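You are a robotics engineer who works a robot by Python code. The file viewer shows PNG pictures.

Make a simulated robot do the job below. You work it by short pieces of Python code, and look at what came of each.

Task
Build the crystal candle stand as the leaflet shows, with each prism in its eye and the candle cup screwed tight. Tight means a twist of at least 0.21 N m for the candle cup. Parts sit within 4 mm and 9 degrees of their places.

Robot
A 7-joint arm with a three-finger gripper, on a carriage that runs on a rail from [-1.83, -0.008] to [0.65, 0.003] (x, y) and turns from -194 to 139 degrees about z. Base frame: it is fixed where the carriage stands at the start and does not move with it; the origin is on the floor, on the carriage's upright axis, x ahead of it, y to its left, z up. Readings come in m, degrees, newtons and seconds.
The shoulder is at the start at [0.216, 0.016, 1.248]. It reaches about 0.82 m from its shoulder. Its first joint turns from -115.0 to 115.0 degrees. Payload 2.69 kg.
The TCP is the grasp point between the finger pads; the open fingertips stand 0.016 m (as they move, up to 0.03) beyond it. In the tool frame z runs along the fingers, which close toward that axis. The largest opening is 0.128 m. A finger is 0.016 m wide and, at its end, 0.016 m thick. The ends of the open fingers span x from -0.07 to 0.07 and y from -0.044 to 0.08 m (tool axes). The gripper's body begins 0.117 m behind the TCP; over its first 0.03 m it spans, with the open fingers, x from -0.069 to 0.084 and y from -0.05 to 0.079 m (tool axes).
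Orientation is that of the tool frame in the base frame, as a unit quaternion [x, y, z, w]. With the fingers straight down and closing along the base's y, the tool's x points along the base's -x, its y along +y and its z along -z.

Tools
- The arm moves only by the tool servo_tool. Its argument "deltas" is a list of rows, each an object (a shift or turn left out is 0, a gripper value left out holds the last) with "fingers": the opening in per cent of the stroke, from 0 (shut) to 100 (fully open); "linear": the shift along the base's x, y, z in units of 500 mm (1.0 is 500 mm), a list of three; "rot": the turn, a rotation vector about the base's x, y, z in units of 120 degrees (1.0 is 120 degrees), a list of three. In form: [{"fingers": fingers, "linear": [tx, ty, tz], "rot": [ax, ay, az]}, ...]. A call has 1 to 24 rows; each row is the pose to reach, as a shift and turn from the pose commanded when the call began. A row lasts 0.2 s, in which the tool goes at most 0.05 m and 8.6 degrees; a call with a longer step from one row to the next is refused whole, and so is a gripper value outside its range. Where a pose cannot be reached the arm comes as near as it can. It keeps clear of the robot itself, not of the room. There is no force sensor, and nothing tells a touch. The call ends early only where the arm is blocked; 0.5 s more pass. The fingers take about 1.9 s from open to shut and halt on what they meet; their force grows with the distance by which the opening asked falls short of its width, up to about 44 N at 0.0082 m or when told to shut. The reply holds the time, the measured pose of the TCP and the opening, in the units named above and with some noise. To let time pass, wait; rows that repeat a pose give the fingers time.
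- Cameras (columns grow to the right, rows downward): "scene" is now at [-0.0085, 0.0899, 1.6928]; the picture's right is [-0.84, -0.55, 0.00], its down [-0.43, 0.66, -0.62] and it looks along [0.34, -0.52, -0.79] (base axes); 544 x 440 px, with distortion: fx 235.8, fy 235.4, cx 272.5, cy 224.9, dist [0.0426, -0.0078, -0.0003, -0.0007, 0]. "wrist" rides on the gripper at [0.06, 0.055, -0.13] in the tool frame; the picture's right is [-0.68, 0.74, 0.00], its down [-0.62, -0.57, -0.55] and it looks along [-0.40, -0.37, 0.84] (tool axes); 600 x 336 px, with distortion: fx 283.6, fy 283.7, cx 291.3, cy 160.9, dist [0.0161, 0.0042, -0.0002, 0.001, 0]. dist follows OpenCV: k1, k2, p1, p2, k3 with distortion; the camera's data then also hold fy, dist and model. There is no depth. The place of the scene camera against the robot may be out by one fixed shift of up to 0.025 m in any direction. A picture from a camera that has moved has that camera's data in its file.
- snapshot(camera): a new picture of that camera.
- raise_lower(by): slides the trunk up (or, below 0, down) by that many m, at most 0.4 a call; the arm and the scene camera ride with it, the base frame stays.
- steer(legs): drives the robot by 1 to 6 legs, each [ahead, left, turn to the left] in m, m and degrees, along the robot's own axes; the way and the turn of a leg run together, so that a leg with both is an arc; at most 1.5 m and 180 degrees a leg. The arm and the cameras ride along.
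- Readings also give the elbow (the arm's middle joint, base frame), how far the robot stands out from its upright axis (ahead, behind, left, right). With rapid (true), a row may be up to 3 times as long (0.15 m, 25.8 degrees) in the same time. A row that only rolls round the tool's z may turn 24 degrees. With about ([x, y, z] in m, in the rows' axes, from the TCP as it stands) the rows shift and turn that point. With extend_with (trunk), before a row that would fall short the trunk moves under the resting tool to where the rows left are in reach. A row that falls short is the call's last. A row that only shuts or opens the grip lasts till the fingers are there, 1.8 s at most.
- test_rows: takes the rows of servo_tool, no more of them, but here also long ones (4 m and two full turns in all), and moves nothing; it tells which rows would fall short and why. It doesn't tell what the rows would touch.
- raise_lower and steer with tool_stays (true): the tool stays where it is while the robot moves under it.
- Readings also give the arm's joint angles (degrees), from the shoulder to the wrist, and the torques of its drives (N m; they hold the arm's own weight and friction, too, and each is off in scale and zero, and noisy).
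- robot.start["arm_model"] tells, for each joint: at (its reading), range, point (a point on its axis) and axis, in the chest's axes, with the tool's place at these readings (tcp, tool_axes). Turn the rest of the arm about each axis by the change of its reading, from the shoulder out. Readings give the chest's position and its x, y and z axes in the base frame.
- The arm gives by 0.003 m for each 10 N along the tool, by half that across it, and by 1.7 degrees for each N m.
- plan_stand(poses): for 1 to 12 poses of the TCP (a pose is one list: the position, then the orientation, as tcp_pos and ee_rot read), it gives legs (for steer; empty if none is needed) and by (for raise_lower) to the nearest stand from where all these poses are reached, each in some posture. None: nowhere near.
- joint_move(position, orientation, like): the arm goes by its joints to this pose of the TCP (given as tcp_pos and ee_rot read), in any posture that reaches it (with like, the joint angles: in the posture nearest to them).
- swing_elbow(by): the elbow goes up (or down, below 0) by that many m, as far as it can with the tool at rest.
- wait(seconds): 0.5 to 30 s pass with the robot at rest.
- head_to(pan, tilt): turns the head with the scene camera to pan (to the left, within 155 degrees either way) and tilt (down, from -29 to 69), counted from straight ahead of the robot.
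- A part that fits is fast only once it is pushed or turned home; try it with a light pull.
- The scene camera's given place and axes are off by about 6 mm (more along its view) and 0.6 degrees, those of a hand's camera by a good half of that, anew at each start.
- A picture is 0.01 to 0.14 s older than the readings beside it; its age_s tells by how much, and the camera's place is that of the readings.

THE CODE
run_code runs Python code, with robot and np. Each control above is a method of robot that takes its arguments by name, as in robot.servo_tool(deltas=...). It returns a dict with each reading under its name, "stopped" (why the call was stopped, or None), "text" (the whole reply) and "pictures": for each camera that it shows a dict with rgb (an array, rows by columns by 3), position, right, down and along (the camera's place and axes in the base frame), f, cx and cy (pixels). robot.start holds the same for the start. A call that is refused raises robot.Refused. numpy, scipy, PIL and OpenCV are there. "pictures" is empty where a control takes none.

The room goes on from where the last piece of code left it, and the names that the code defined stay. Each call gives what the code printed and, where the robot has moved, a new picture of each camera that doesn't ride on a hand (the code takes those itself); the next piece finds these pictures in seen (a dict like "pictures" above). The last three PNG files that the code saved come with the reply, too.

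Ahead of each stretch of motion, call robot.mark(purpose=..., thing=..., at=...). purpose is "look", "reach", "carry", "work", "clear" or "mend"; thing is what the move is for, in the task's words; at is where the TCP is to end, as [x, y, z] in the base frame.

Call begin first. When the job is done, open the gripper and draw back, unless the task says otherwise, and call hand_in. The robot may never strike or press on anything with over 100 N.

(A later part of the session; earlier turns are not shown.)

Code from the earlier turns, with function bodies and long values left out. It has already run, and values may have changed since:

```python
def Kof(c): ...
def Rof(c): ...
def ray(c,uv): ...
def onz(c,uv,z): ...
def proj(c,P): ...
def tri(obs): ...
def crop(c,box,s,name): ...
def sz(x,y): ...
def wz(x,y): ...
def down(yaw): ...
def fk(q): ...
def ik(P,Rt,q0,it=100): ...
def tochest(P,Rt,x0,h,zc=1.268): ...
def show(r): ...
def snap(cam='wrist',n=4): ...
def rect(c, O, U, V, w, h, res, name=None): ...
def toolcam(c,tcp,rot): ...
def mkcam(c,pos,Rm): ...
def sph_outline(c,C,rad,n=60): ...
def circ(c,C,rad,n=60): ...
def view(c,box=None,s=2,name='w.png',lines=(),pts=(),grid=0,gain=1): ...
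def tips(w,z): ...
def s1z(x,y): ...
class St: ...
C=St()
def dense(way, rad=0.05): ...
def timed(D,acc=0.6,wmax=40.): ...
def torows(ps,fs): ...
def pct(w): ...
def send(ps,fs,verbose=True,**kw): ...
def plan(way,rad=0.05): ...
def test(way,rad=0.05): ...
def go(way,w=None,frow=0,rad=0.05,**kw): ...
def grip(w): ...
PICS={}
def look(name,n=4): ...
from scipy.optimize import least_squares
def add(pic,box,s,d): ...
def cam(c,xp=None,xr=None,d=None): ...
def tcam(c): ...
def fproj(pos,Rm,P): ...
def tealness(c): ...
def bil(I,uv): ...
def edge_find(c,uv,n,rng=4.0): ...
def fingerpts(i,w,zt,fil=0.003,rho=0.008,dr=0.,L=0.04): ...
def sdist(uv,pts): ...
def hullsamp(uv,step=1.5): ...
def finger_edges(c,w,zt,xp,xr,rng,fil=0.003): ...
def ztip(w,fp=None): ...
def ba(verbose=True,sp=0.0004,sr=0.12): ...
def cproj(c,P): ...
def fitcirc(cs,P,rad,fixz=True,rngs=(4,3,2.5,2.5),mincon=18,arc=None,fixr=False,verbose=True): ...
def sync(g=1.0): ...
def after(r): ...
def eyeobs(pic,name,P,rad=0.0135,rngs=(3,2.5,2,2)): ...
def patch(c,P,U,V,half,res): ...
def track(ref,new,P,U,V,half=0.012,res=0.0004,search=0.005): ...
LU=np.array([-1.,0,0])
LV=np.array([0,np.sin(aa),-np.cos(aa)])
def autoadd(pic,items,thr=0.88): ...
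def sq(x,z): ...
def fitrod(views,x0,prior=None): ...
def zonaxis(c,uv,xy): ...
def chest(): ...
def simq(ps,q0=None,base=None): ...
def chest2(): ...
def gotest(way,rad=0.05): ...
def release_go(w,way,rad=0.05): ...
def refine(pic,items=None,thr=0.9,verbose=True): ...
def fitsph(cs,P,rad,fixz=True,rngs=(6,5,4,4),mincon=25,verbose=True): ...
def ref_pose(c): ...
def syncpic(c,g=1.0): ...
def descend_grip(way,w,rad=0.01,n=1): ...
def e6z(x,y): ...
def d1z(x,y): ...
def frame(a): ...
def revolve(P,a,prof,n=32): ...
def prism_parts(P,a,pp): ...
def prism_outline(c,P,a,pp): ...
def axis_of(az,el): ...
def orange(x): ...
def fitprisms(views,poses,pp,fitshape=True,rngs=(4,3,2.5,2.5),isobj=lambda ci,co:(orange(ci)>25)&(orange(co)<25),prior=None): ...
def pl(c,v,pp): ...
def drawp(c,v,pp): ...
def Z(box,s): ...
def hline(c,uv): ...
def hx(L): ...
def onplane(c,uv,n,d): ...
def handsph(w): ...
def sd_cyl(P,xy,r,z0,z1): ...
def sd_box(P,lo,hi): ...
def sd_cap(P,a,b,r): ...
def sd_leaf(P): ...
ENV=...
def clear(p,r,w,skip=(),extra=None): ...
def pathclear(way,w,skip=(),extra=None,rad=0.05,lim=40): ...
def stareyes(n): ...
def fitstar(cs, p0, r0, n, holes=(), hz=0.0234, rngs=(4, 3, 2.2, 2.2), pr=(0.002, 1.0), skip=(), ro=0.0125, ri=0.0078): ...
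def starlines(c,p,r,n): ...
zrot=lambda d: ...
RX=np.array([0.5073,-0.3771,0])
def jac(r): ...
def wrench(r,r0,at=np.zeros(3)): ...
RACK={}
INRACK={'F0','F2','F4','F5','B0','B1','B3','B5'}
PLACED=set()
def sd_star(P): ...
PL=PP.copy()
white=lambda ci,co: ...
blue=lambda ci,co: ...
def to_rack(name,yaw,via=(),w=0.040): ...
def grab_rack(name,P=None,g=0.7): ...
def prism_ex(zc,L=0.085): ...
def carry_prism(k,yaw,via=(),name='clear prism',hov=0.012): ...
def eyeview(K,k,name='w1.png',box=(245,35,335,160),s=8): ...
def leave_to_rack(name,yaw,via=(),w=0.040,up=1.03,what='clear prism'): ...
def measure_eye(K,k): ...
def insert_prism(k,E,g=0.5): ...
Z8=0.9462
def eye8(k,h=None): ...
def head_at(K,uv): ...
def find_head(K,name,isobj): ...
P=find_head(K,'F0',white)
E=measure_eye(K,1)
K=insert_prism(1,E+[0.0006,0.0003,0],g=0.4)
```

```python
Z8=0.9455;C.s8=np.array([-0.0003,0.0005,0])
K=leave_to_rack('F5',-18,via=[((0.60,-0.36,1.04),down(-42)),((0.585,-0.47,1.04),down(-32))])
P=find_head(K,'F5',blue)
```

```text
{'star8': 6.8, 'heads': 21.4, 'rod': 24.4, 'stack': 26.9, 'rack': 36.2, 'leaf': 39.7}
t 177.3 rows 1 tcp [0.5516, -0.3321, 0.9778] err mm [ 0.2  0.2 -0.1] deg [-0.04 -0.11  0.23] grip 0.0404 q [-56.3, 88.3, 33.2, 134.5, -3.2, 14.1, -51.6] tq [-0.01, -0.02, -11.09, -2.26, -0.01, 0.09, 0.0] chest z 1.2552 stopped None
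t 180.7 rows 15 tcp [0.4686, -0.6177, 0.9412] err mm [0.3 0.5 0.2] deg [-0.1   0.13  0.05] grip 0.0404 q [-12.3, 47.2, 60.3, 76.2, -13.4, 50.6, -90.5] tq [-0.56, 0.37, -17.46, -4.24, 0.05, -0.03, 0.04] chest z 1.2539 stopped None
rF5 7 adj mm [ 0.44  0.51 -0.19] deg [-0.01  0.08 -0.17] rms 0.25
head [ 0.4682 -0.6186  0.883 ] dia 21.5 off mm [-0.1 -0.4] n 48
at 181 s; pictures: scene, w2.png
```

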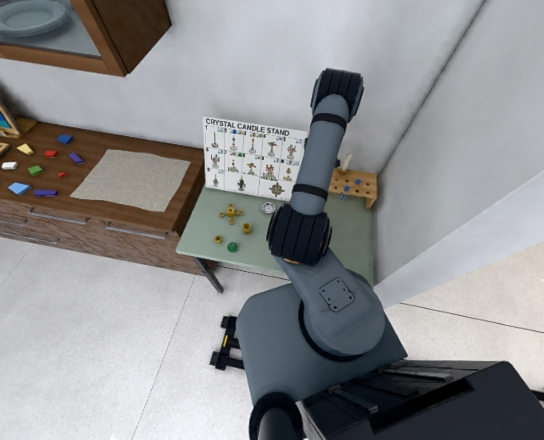

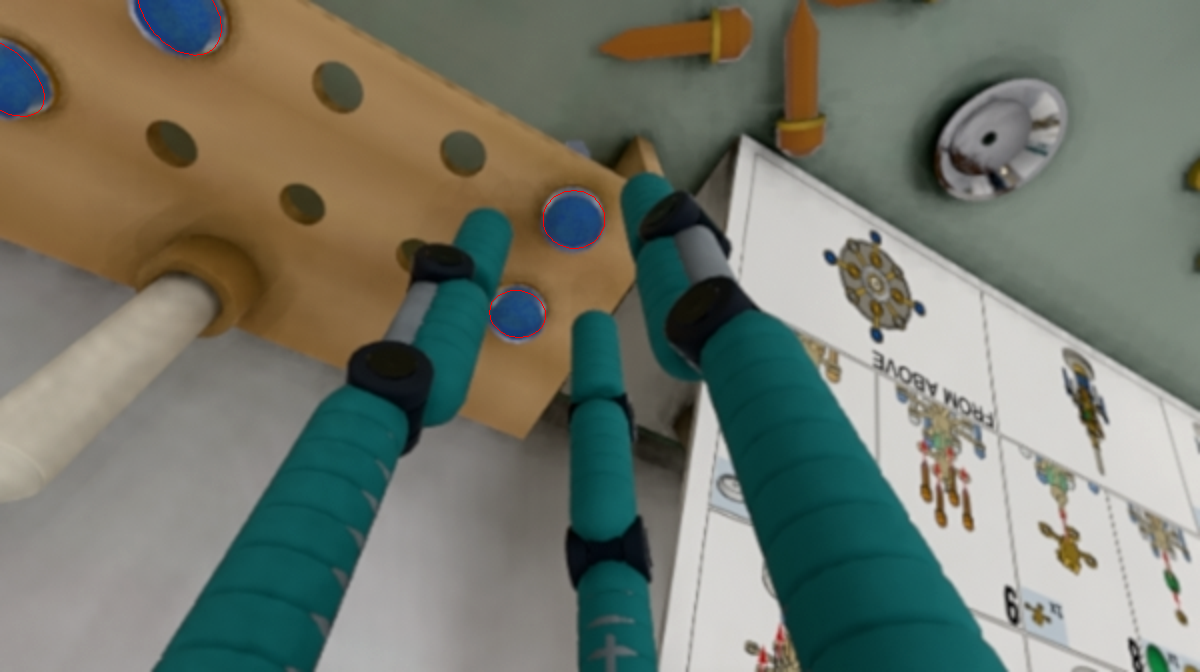

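```python
K=grab_rack('F5',P,g=0.3)
K=carry_prism(0,-40,name='blue prism')
E=measure_eye(K,0)
view(K,None,2,'w2.png',gain=1.1,lines=starlines(K,RX+C.s8+[0,0,Z8],zrot(C.h8),8));
```

```text
pose vs rod mm [ -38.26 -240.09] z 0.941
t 183.5 rows 8 tcp [0.4671, -0.6196, 0.9052] err mm [-1.1 -1.  -0.6] deg [-0.11  0.02  0.05] grip 0.0216 q [-11.9, 46.8, 65.3, 74.7, -12.2, 46.3, -89.3] tq [-0.13, 0.02, -17.21, -4.32, -0.01, 0.12, 0.01] chest z 1.2539 stopped None
collar bottom at tool z 0.0302
{'star8': 9.5, 'table': 10.6, 'heads': 15.3}
t 188.0 rows 20 tcp [0.5912, -0.3775, 1.0724] err mm [ 0.  -0.7 -0.3] deg [-0.04 -0.11  0.23] grip 0.0216 q [-46.5, 69.7, 18.2, 124.9, -10.9, 42.9, -55.2] tq [-1.08, 0.39, -10.75, -3.94, 0.1, -0.03, -0.02] chest z 1.2559 stopped None
p0 10 adj mm [ 0.28 -0.3  -0.08] deg [-0.04  0.06  0.01] rms 0.15
star [ 0.5072 -0.3766  0.9459] shift [-0.11  0.46  0.39] rot [-0.82  0.5   0.12] dia [25.  15.9] rms 0.16 170
heading -0.04 eye [ 0.5914 -0.3767  0.9451] vs model mm [ 0.2 -0.1 -0.4]
at 188 s; pictures: scene, w1.png, w2.png
```

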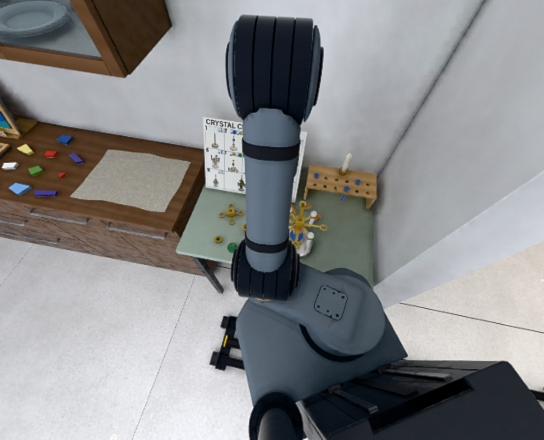

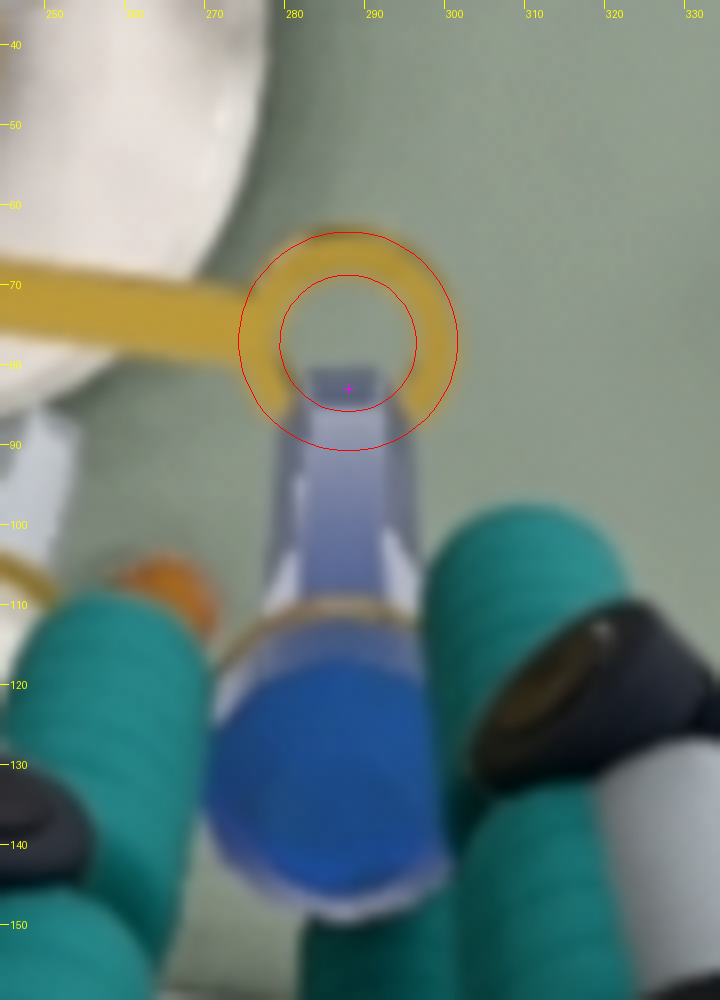

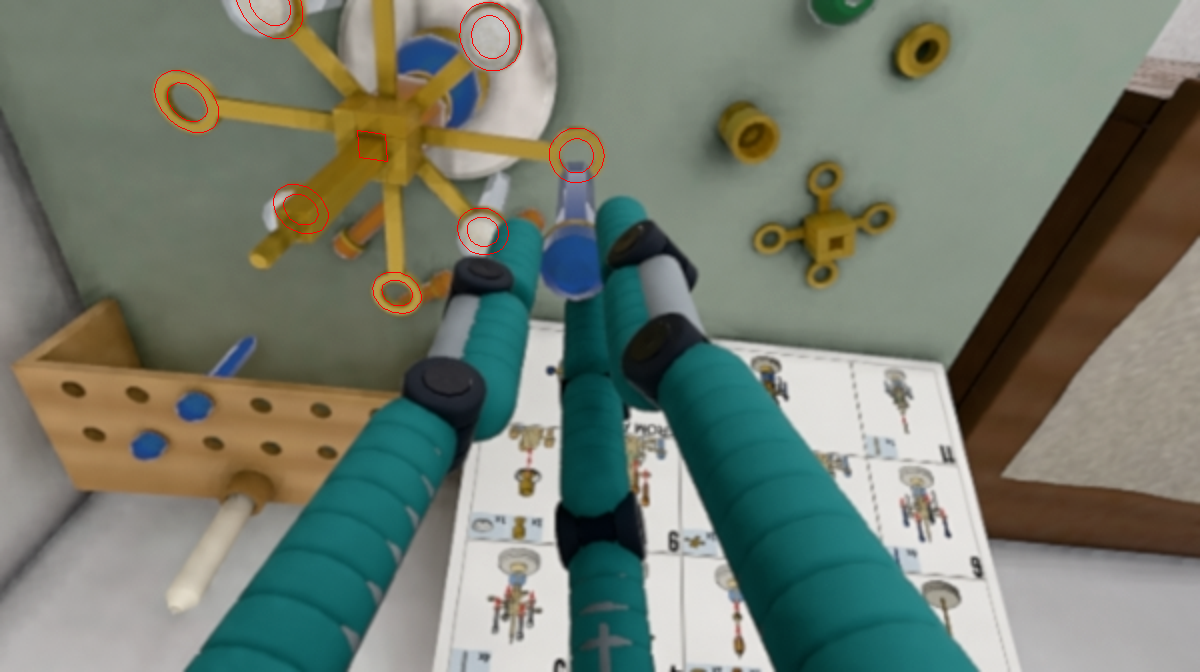

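```python
C.zc=0.0307
K=insert_prism(0,E,g=0.4)
```

```text
pose vs rod mm [84.18 -0.7 ] z 1.0723
t 191.1 rows 14 tcp [0.5911, -0.3768, 0.9775] err mm [-0.3 -0.1  0.3] deg [-0.04 -0.11  0.23] grip 0.0216 q [-50.8, 74.9, 35.7, 126.1, -4.7, 21.0, -50.5] tq [-0.72, -0.16, -12.3, -2.52, -0.08, 0.12, 0.04] chest z 1.2559 stopped None
q0 5 adj mm [ 0.01 -0.34  0.15] deg [-0.13  0.05 -0.03] rms 0.17
at 191 s; pictures: scene, w2.png
```

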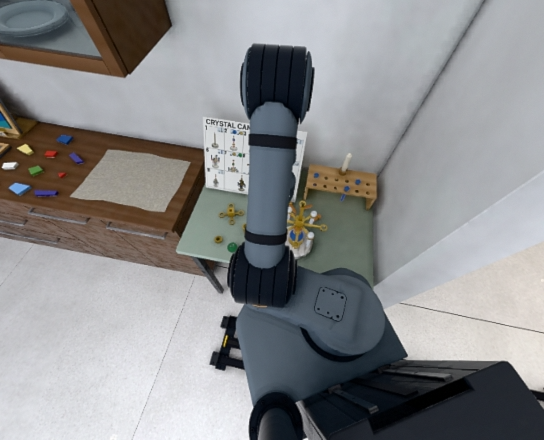

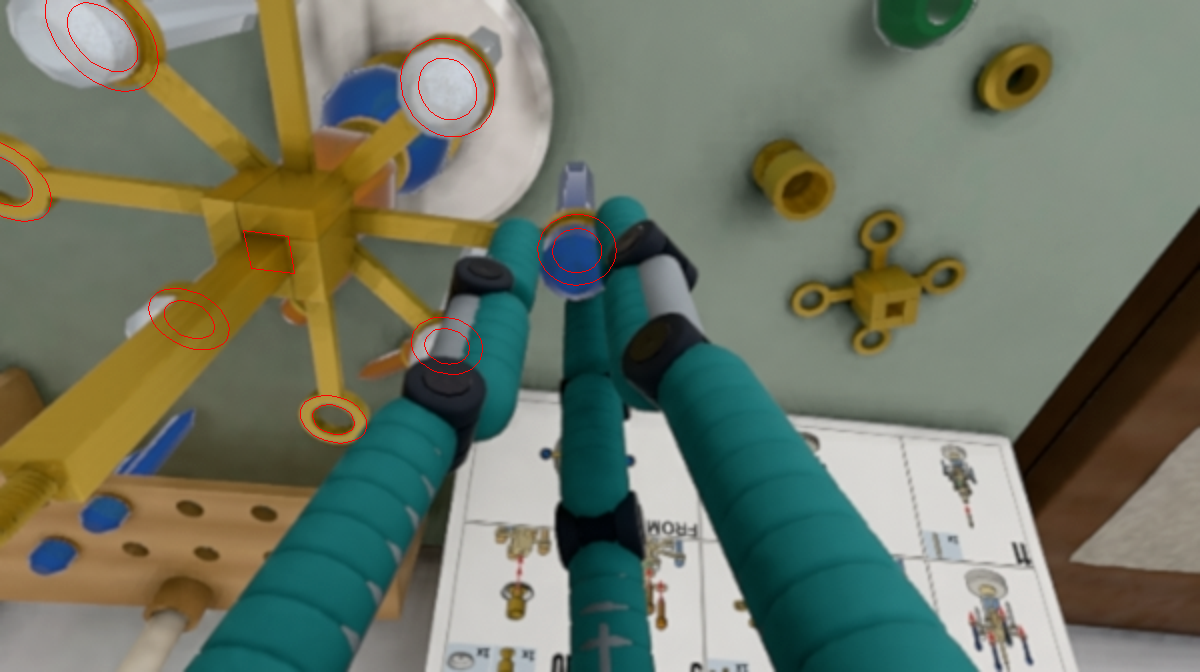

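```python
K=leave_to_rack('B5',-30,via=[((0.575,-0.47,1.035),down(-36))],what='blue prism')
P=find_head(K,'B5',blue)
print(clear(P*[1,1,0]+[0,0,0.9058],down(-30),0.04))
```

```text
{'star8': -0.5, 'heads': 21.4, 'rod': 27.3, 'stack': 29.3, 'rack': 36.2, 'leaf': 39.3}
Traceback (most recent call last):
  File "code94", line 2, in <module>
    K=leave_to_rack('B5',-30,via=[((0.575,-0.47,1.035),down(-36))],what='blue prism')
  File "code81", line 7, in leave_to_rack
    pc=pathclear(way,w);print(pc);assert min(pc.values())>4
                                         ^^^^^^^^^^^^^^^^^^
AssertionError
at 191 s; pictures: none, as the robot has not moved
```

```python
def sd_star(P):
    d=sd_cyl(P,RX,0.02,0.94,0.971)
    for k in range(8):
        e=eye8(k);d=np.minimum(d,np.minimum(sd_cyl(P,e,0.0125,Z8-0.005,Z8),sd_cap(P,RX+[0,0,Z8-0.0035],e-[0,0,0.0035],0.0035)))
        if k in PLACED: d=np.minimum(d,np.minimum(sd_cyl(P,e,0.011,Z8,Z8+0.017),sd_cyl(P,e,0.007,Z8-0.086,Z8)))
    return d
ENV['star8']=sd_star
def leave_to_rack(name,yaw,via=(),w=0.040,up=1.03,what='blue prism'):
    P=RACK[name];C.yaw=yaw
    way=[((C.p[0],C.p[1],up),C.r,0.1,0.025)]+list(via)+[(P+[0,0,0.135],down(yaw),0.2,0.04),(P+[0,0,0.066],down(yaw),0.1)]
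    pc=pathclear(way,w);print(pc);assert min(pc.values())>1
    gotest(way);robot.mark(purpose='clear',thing=what,at=[C.p[0],C.p[1],up]);grip(w)
    robot.mark(purpose='reach',thing='blue prism',at=[P[0],P[1],0.906])
    go(way)
    c=look('r'+name);K=refine('r'+name)
    view(K,None,2,'w2.png',gain=1.1,lines=[circ(K,RACK[k]+[0,0,0.008],0.011) for k in INRACK]);return K
K=leave_to_rack('B5',-30,via=[((0.575,-0.47,1.035),down(-36))])
P=find_head(K,'B5',blue)
print(clear(P*[1,1,0]+[0,0,0.9058],down(-30),0.04))
```

```text
{'star8': 1.9, 'heads': 21.4, 'rod': 27.3, 'stack': 29.3, 'rack': 36.2, 'leaf': 39.3}
t 191.9 rows 1 tcp [0.5911, -0.3768, 0.9775] err mm [-0.3 -0.1  0.3] deg [-0.04 -0.11  0.23] grip 0.0394 q [-50.8, 74.8, 35.7, 126.1, -4.8, 21.0, -50.5] tq [-0.04, 0.14, -12.05, -2.55, 0.0, 0.02, -0.01] chest z 1.2559 stopped None
t 195.1 rows 14 tcp [0.4674, -0.6639, 0.9406] err mm [-0.7  0.1 -0.4] deg [ 0.25  0.05 -0.13] grip 0.0394 q [-3.6, 36.1, 67.1, 60.8, -16.4, 61.1, -79.2] tq [-0.82, 0.38, -18.61, -4.58, 0.04, 0.0, 0.04] chest z 1.2572 stopped None
rB5 6 adj mm [0.43 0.53 0.71] deg [-0.02  0.08 -0.14] rms 0.27
head [ 0.4683 -0.6648  0.883 ] dia 21.3 off mm [ 0.2 -0.8] n 48
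{'wall': 223.3, 'back': 55.2, 'leaf': 34.5, 'rack': 1.0, 'candle': 52.3, 'marble': 197.0, 'stack': 196.5, 'rod': 186.2, 'green': 401.3, 'ring1': 442.4, 'star4': 317.1, 'dish': 187.4, 'cup': 314.0, 'table': 96.0, 'star8': 136.1, 'heads': 8.9}
at 195 s; pictures: scene, w2.png
```

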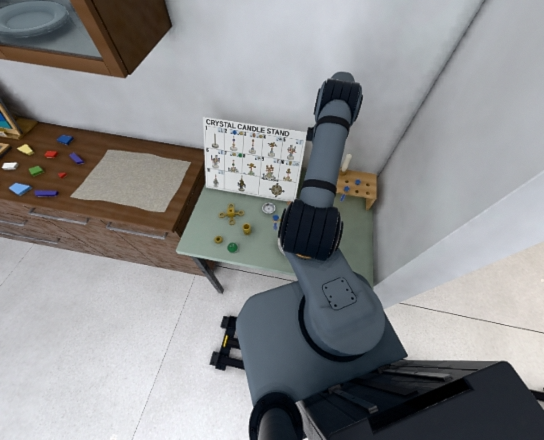

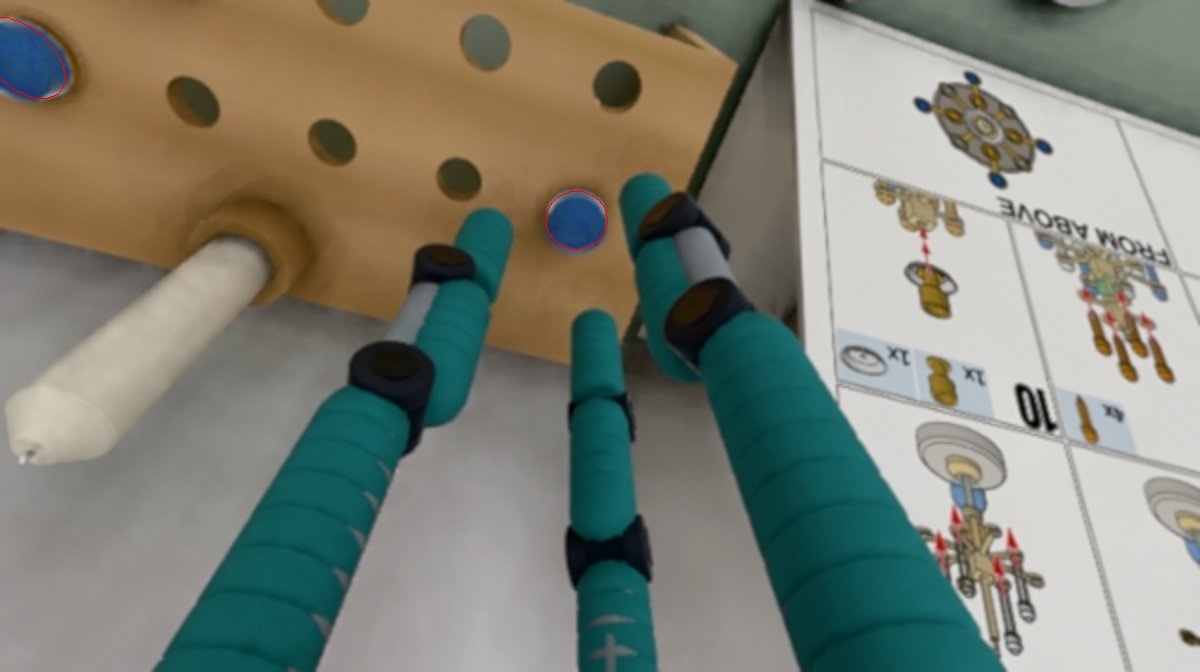

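```python
rect(K,np.array([0.709,-0.6645,0.9405]),LU,LV,0.17,0.095,0.00012,'l.png');
K=grab_rack('B5',P,g=0.3)
K=carry_prism(6,-25,name='blue prism')
E=measure_eye(K,6)
view(K,None,2,'w2.png',gain=1.1,lines=starlines(K,RX+C.s8+[0,0,Z8],zrot(C.h8),8));
```

```text
pose vs rod mm [ -39.47 -286.27] z 0.9413
t 197.8 rows 8 tcp [0.4667, -0.6639, 0.906] err mm [-1.6  0.9  0.2] deg [-0.    0.    0.34] grip 0.0213 q [-2.8, 35.1, 72.0, 58.9, -15.3, 57.5, -78.4] tq [-0.1, -0.01, -18.41, -4.75, 0.02, 0.08, 0.01] chest z 1.2572 stopped None
collar bottom at tool z 0.031
{'table': 9.8, 'star8': 12.0, 'leaf': 34.5}
t 201.9 rows 18 tcp [0.5064, -0.4608, 1.0738] err mm [-0.5 -0.   0.3] deg [-0.16 -0.2   0.29] grip 0.0213 q [-25.2, 59.9, 22.6, 116.6, -12.1, 47.4, -82.9] tq [-0.69, 0.17, -11.39, -4.06, 0.04, -0.03, 0.04] chest z 1.254 stopped None
p6 10 adj mm [ 0.79 -0.29 -0.54] deg [ 0.02  0.04 -0.1 ] rms 0.17
Traceback (most recent call last):
  File "code96", line 5, in <module>
    E=measure_eye(K,6)
  File "code83", line 5, in measure_eye
    p8,r8=fitstar([K],RX+[0,0,Z8],zrot(C.h8),8,pr=(0.0007,0.7),skip=tuple(PLACED))
          ~~~~~~~^^^^^^^^^^^^^^^^^^^^^^^^^^^^^^^^^^^^^^^^^^^^^^^^^^^^^^^^^^^^^^^^^
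  File "code67", line 26, in fitstar
    s=least_squares(f,x,x_scale=[.001]*3+[.02]*3+[.001]*2,loss='soft_l1',f_scale=1.0);x=s.x
  File "code67", line 25, in f
    return np.r_[np.concatenate(o),(r0.inv().apply(y[:3])[2])/pr[0],np.degrees(r0.inv().apply(y[3:6])[:2])/pr[1]]
                 ~~~~~~~~~~~~~~^^^
ValueError: need at least one array to concatenate
at 202 s; pictures: scene, l.png
```

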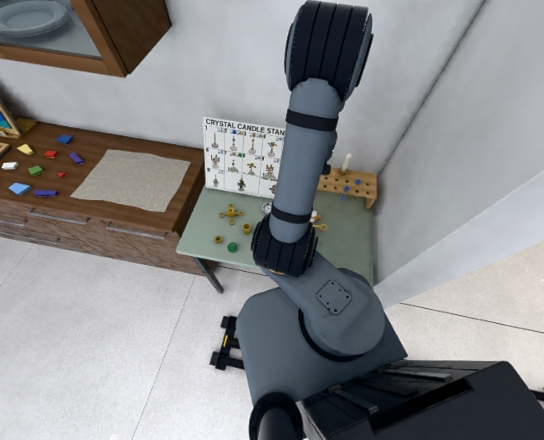

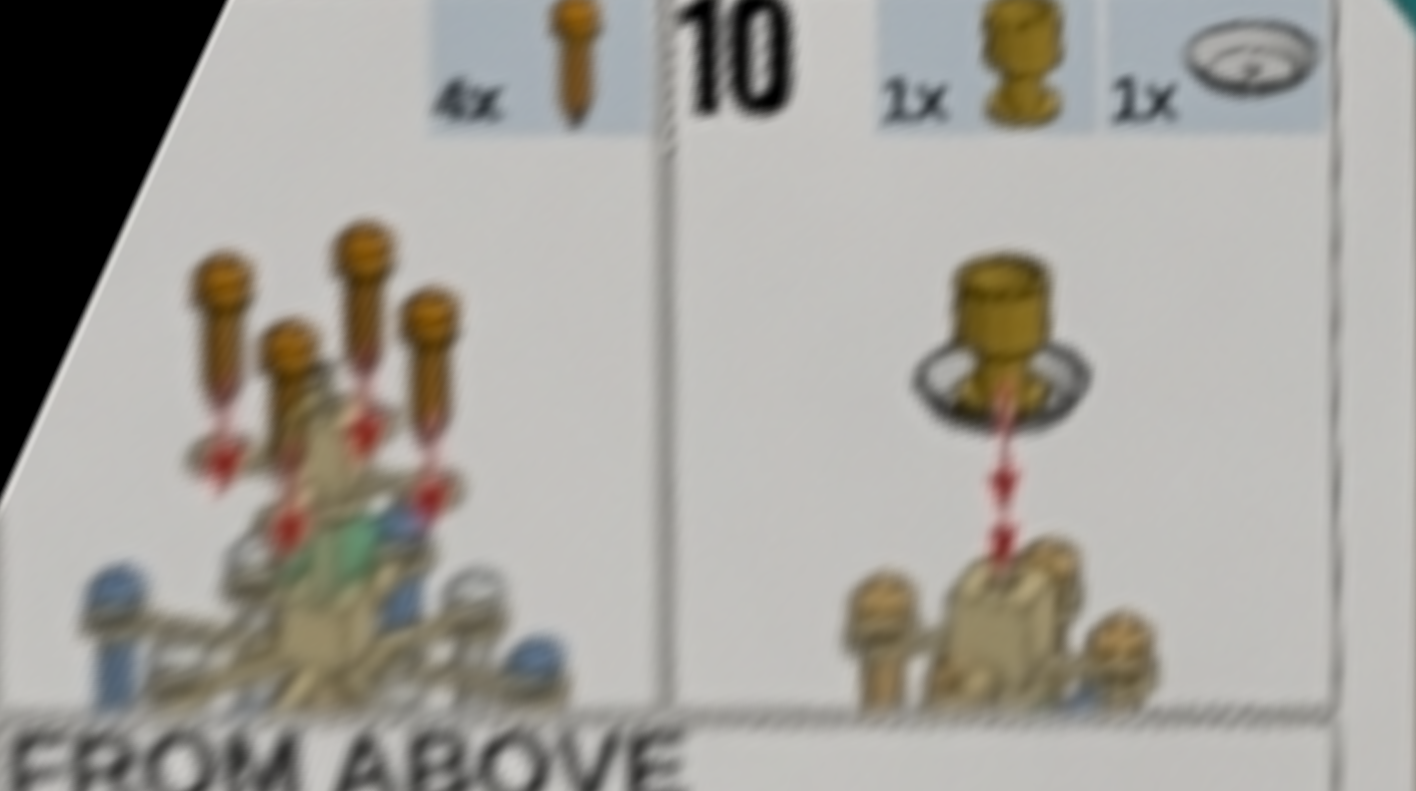

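```python
view(K,None,2,'w2.png',gain=1.1,lines=starlines(K,RX+C.s8+[0,0,Z8],zrot(C.h8),8));eyeview(K,6)
```

```text
at 202 s; pictures: w2.png, w1.png
```

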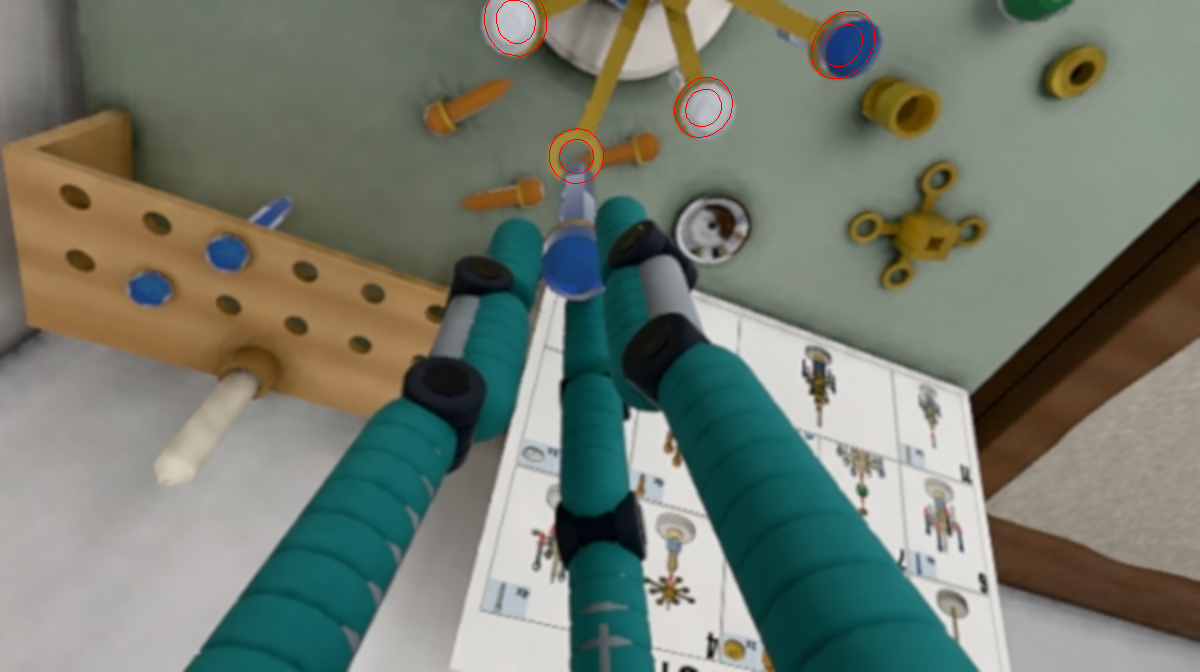

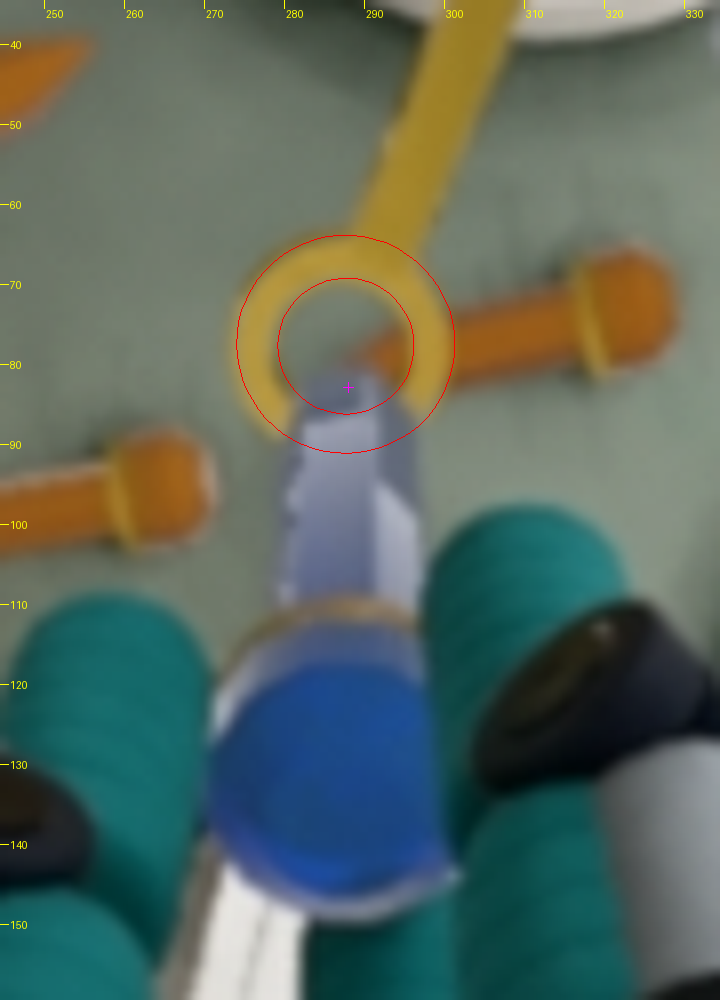

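```python
K=insert_prism(6,eye8(6)+[-0.0007,0,0],g=0.4)
view(K,None,2,'w1.png',gain=1.1,lines=starlines(K,RX+C.s8+[0,0,Z8],zrot(C.h8),8))
r=C.last;assert abs(r['tcp_pos'][2]-C.p[2])<0.0025 and abs(r['joint torques'][5])<0.6
K=leave_to_rack('B1',-45,via=[((0.40,-0.55,1.04),down(-35))])
P=find_head(K,'B1',blue)
```

```text
pose vs rod mm [ -0.11 -83.99] z 1.0733
t 205.1 rows 14 tcp [0.5057, -0.4615, 0.9768] err mm [-0.5 -0.7 -0.7] deg [-0.16 -0.2   0.29] grip 0.0213 q [-31.2, 67.2, 39.7, 116.7, -6.4, 27.3, -79.1] tq [-0.58, 0.03, -13.8, -3.01, 0.08, -0.01, -0.01] chest z 1.2579 stopped None
q6 7 adj mm [0.3  0.34 0.03] deg [-0.02  0.08 -0.03] rms 0.19
{'star8': 3.9, 'heads': 21.4, 'rod': 25.9, 'stack': 31.7, 'candle': 34.6, 'rack': 36.2}
t 205.9 rows 1 tcp [0.5058, -0.4615, 0.9768] err mm [-0.4 -0.7 -0.7] deg [-0.02 -0.11  0.29] grip 0.0392 q [-31.2, 67.2, 39.7, 116.7, -6.4, 27.3, -79.1] tq [-0.17, 0.09, -13.29, -3.25, -0.03, 0.1, 0.0] chest z 1.2579 stopped None
t 209.2 rows 14 tcp [0.2933, -0.6641, 0.9409] err mm [-0.4 -0.1 -0.1] deg [0.   0.   0.08] grip 0.0392 q [12.5, 36.2, 68.3, 57.5, -17.0, 63.4, -81.3] tq [-1.04, 0.19, -18.67, -4.46, 0.09, -0.03, 0.01] chest z 1.2543 stopped None
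rB1 no features
head [ 0.2931 -0.6664  0.883 ] dia 21.5 off mm [-0.6 -2.4] n 48
at 209 s; pictures: scene, w1.png, w2.png
```

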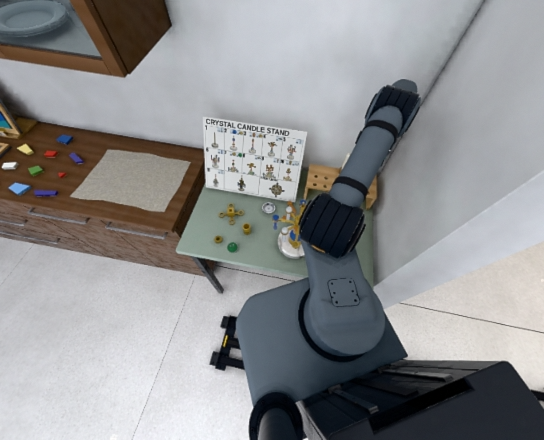

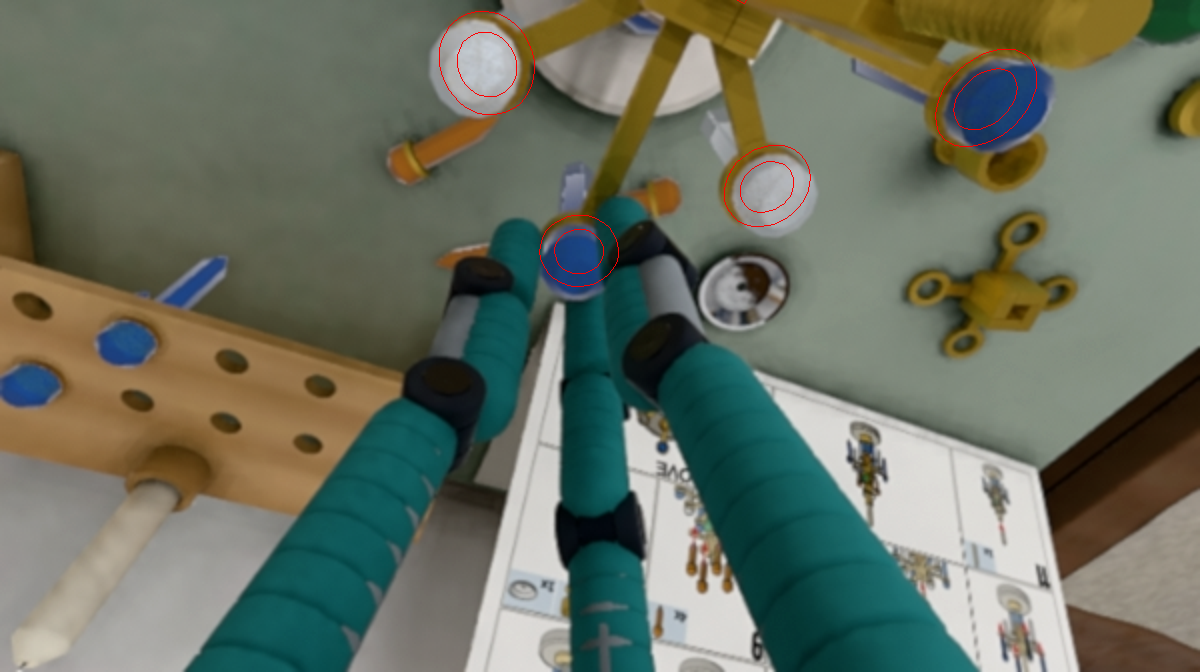

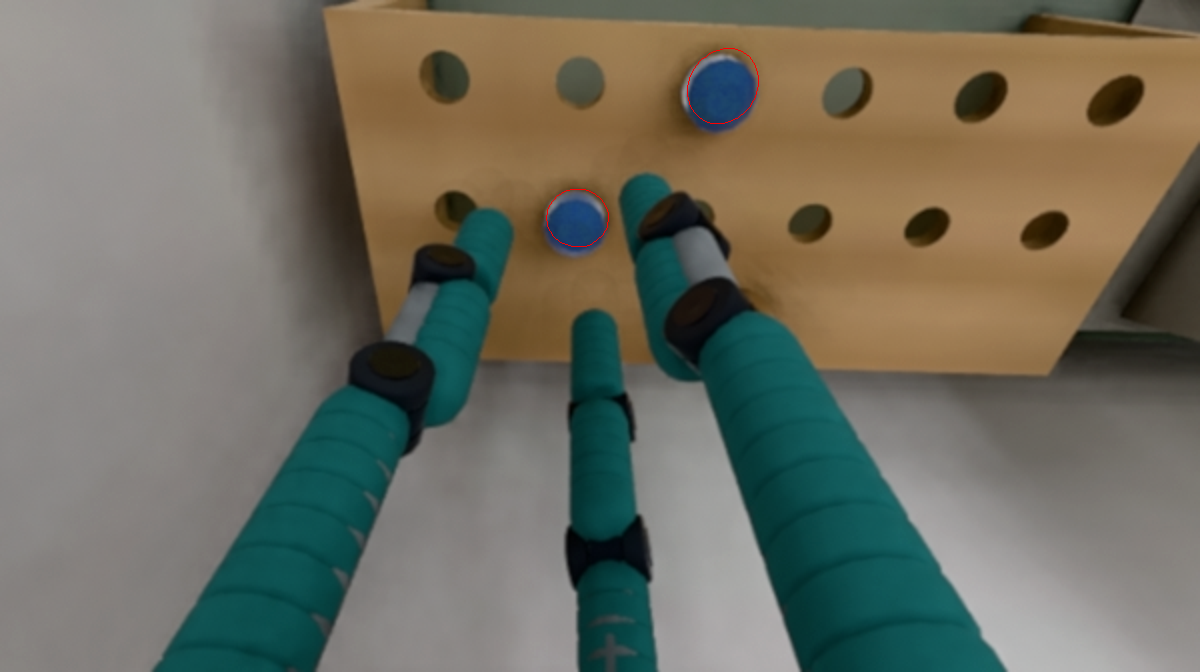

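```python
def measure_eye(K,k):
    E0=eye8(k);best=None
    t=np.radians(np.arange(0,360,7.5));U=np.c_[np.cos(t),np.sin(t),0*t];x=E0[:2].copy()
    inward=(RX-E0)[:2];inward/=np.linalg.norm(inward)
    for rng in (4,3,2.5):
        Es=[]
        for rad,sg in ((0.0125,1),(0.0078,-1)):
            Uk=U[U[:,:2]@inward<0.88] if sg>0 else U
            uv=cproj(K,np.r_[x,Z8]+rad*Uk);m=uv-cproj(K,np.r_[x,Z8]);m*=sg/np.linalg.norm(m,axis=1,keepdims=True)
            e,con,ci,co=edge_find(K,uv,m,min(rng,3));ok=(con>22)&(orange(ci)>55)&(orange(co)<orange(ci)-25)&(uv[:,1]<82);Es.append((rad,Uk[ok],e[ok],m[ok]))
        s=least_squares(lambda y:np.concatenate([((cproj(K,np.r_[y,Z8]+rad*u)-e)*m).sum(1) for rad,u,e,m in Es]),x,x_scale=0.001,loss='soft_l1',f_scale=0.5);x=s.x
    E=np.r_[x,Z8];print('eye',E,'vs model mm',((E-E0)*1e3).round(1),len(s.fun))
    view(K,(245,35,335,160),8,'w1.png',gain=1.2,grid=10,lines=[circ(K,E,0.0078),circ(K,E,0.0125)],pts=[cproj(tcam(PICS['p%d'%k]),[0,0,C.zc+0.085])])
    return E
K=grab_rack('B1',P+[0,0.0007,0],g=0.3)
K=carry_prism(2,-80,via=[((0.425,-0.35,1.105),down(-68))],name='blue prism')
E=measure_eye(K,2)
view(K,None,2,'w2.png',gain=1.1,lines=starlines(K,RX+C.s8+[0,0,Z8],zrot(C.h8),8));
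```

```text
pose vs rod mm [-214. -287.] z 0.9409
t 211.7 rows 8 tcp [0.292, -0.6653, 0.9057] err mm [-1.1  0.4 -0.1] deg [0.   0.   0.08] grip 0.0218 q [13.6, 34.7, 73.4, 54.9, -16.1, 60.3, -80.1] tq [-0.01, 0.3, -18.42, -4.84, -0.01, 0.08, -0.01] chest z 1.2543 stopped None
collar bottom at tool z 0.0307
{'table': 10.1, 'star8': 12.0, 'heads': 25.6, 'candle': 33.1}
t 216.7 rows 23 tcp [0.5073, -0.2934, 1.0723] err mm [ 0.2 -1.  -0.9] deg [ 0.09 -0.07  0.07] grip 0.0218 q [-44.9, 88.5, 4.5, 144.9, -8.9, 35.4, -33.3] tq [-1.09, 0.05, -7.47, -3.49, 0.08, 0.06, 0.02] chest z 1.2521 stopped None
p2 9 adj mm [-0.09 -0.17  0.2 ] deg [-0.1  0.1  0. ] rms 0.12
eye [ 0.5073 -0.2918  0.9455] vs model mm [0.2 0.6 0. ] 63
at 217 s; pictures: scene, w1.png, w2.png
```

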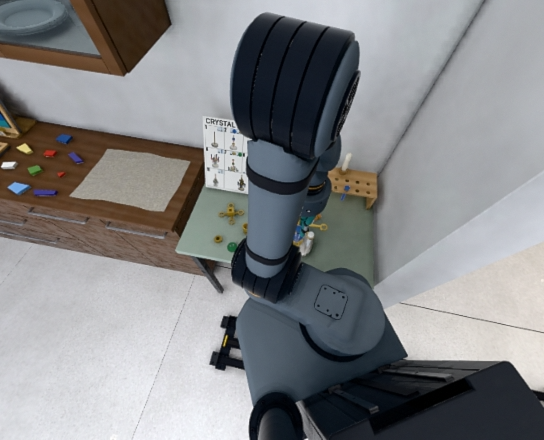

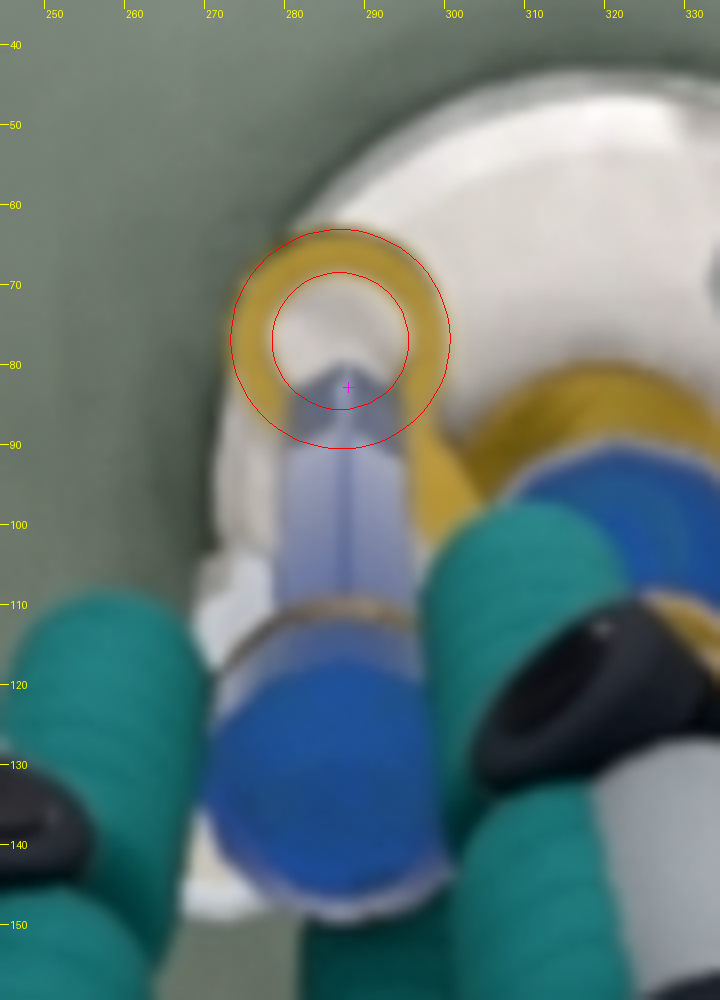

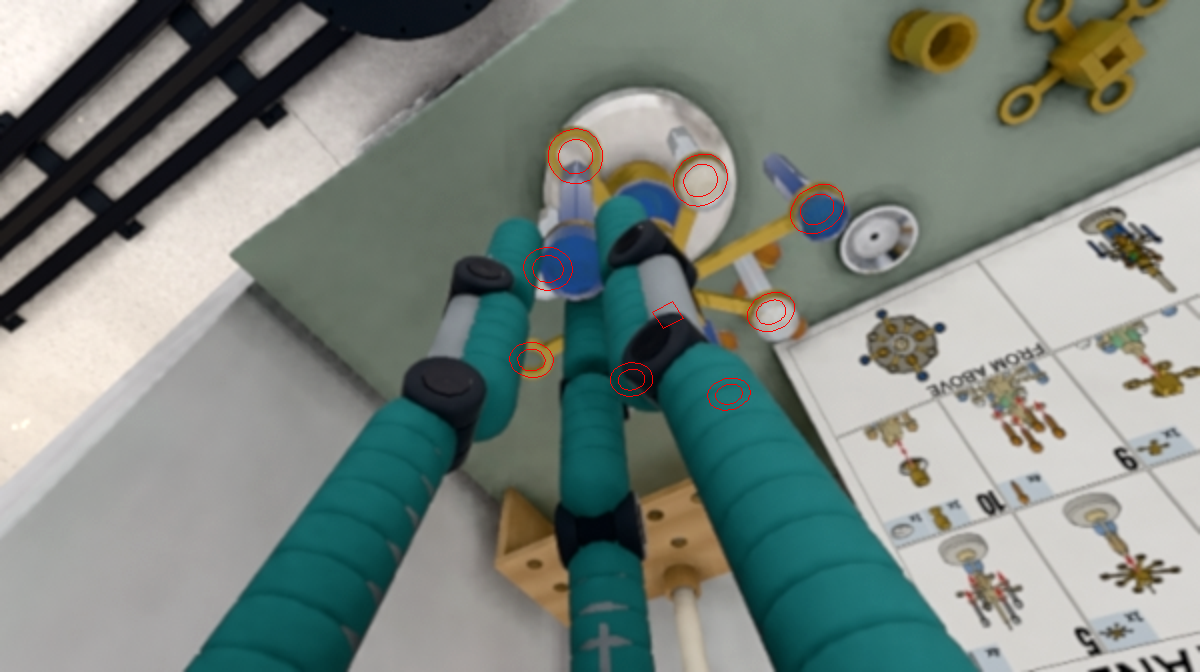

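```python
gotest([(np.r_[E[:2],Z8+C.zc+0.001],down(C.yaw),0.05)])
K=insert_prism(2,E,g=0.4)
```

```text
pose vs rod mm [-0.09 83.53] z 1.0725
t 219.9 rows 14 tcp [0.5049, -0.2913, 0.9771] err mm [-2.4  0.5 -0.1] deg [-0.07 -0.09  0.07] grip 0.0218 q [-67.0, 108.6, 32.0, 136.1, -3.0, 13.6, -26.0] tq [-0.37, 0.22, -11.19, -1.95, -0.08, 0.2, 0.02] chest z 1.2534 stopped None
q2 2 adj mm [ 0.44 -0.16  0.07] deg [-0.05 -0.06  0.22] rms 0.11
at 220 s; pictures: scene, w2.png
```

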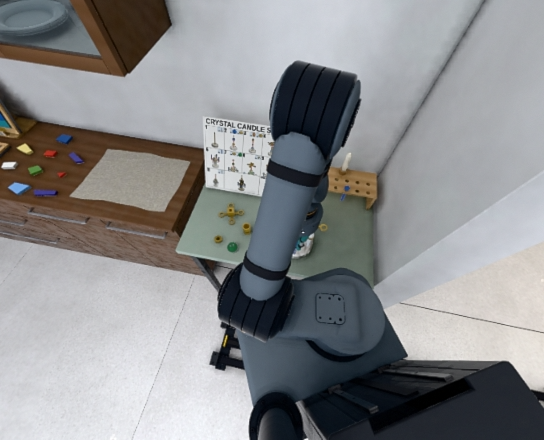

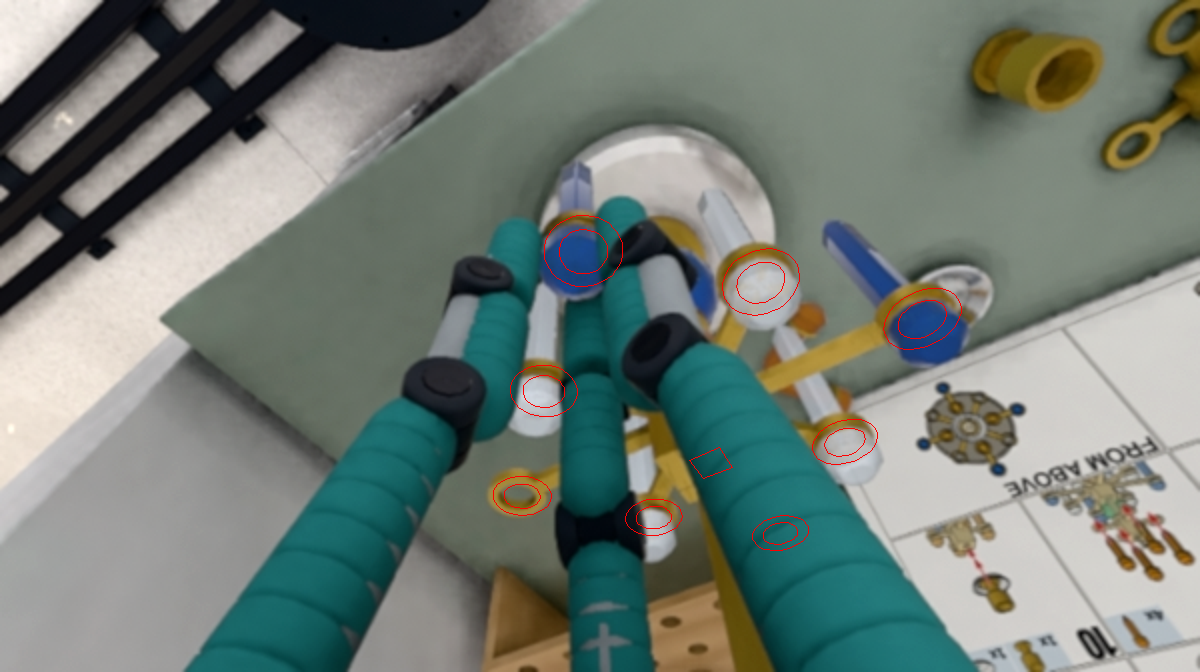

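```python
K=leave_to_rack('F2',-45,via=[((0.395,-0.32,1.04),down(-72))])
P=find_head(K,'F2',blue)
```

```text
{'star8': 2.9, 'heads': 21.4, 'candle': 31.4, 'stack': 32.1, 'rod': 32.5, 'rack': 36.2}
t 220.6 rows 1 tcp [0.5049, -0.2913, 0.9771] err mm [-2.4  0.5 -0.1] deg [-0.07 -0.09  0.07] grip 0.0395 q [-66.9, 108.6, 32.0, 136.1, -3.0, 13.7, -26.0] tq [-0.02, 0.21, -10.95, -2.3, 0.0, 0.08, 0.01] chest z 1.2534 stopped None
t 224.2 rows 16 tcp [0.3361, -0.6172, 0.9413] err mm [-1.4  1.   0.3] deg [ 0.36 -0.03 -0.03] grip 0.0395 q [-8.4, 58.4, 64.2, 65.7, -15.8, 58.9, -81.1] tq [-0.54, 0.53, -18.29, -4.62, 0.08, 0.0, 0.02] chest z 1.25 stopped None
rF2 no features
head [ 0.3353 -0.6187  0.883 ] dia 21.4 off mm [-2.2 -0.5] n 48
at 224 s; pictures: scene, w2.png
```

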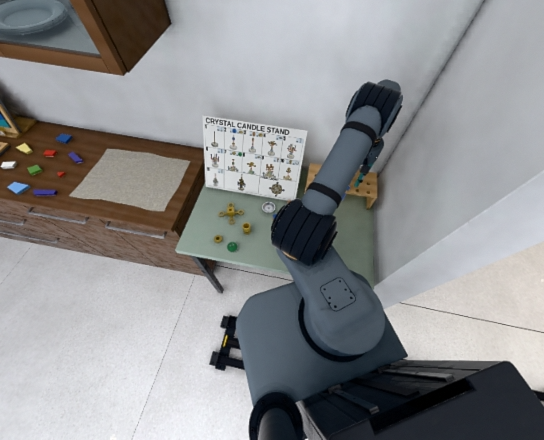

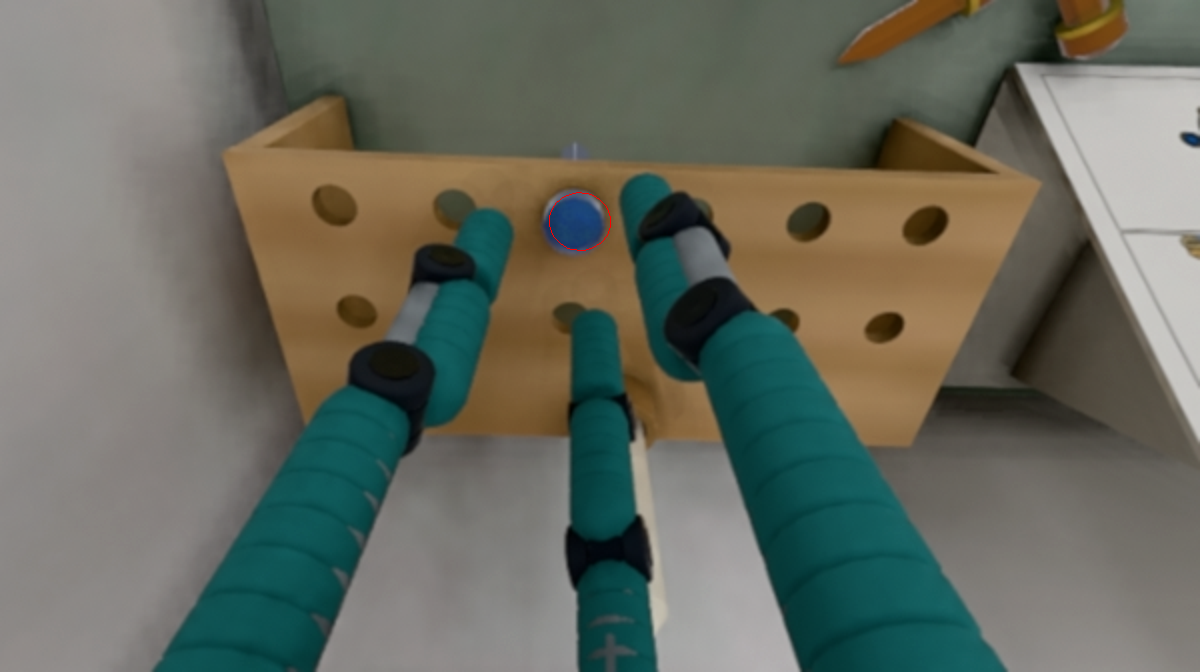

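```python
K=grab_rack('F2',P+[0.0005,0.0005,0],g=0.5)
K=carry_prism(4,-47,name='blue prism')
E=measure_eye(K,4)
view(K,None,2,'w2.png',gain=1.1,lines=starlines(K,RX+C.s8+[0,0,Z8],zrot(C.h8),8));
```

```text
pose vs rod mm [-171.2 -240.1] z 0.9413
t 226.8 rows 8 tcp [0.3358, -0.6181, 0.9051] err mm [-0.   0.1 -0.7] deg [-0.3  -0.12 -0.03] grip 0.0217 q [-10.2, 60.8, 70.2, 62.3, -14.3, 55.1, -80.8] tq [0.25, 0.05, -17.88, -4.46, -0.03, 0.18, 0.02] chest z 1.2534 stopped None
collar bottom at tool z 0.0301
{'table': 10.7, 'star8': 12.0, 'candle': 34.8}
t 231.0 rows 19 tcp [0.4226, -0.3773, 1.0733] err mm [-0.2 -0.8  0.7] deg [-0.14 -0.32  0.23] grip 0.0217 q [-41.6, 97.0, 19.8, 121.0, -11.3, 45.5, -81.3] tq [-0.61, 0.32, -11.31, -4.05, 0.03, 0.05, -0.05] chest z 1.253 stopped None
p4 11 adj mm [ 0.11 -0.06 -0.08] deg [-0.03  0.13  0.  ] rms 0.2
eye [ 0.4215 -0.3766  0.9455] vs model mm [-1.3 -0.1  0. ] 56
at 231 s; pictures: scene, w1.png, w2.png
```

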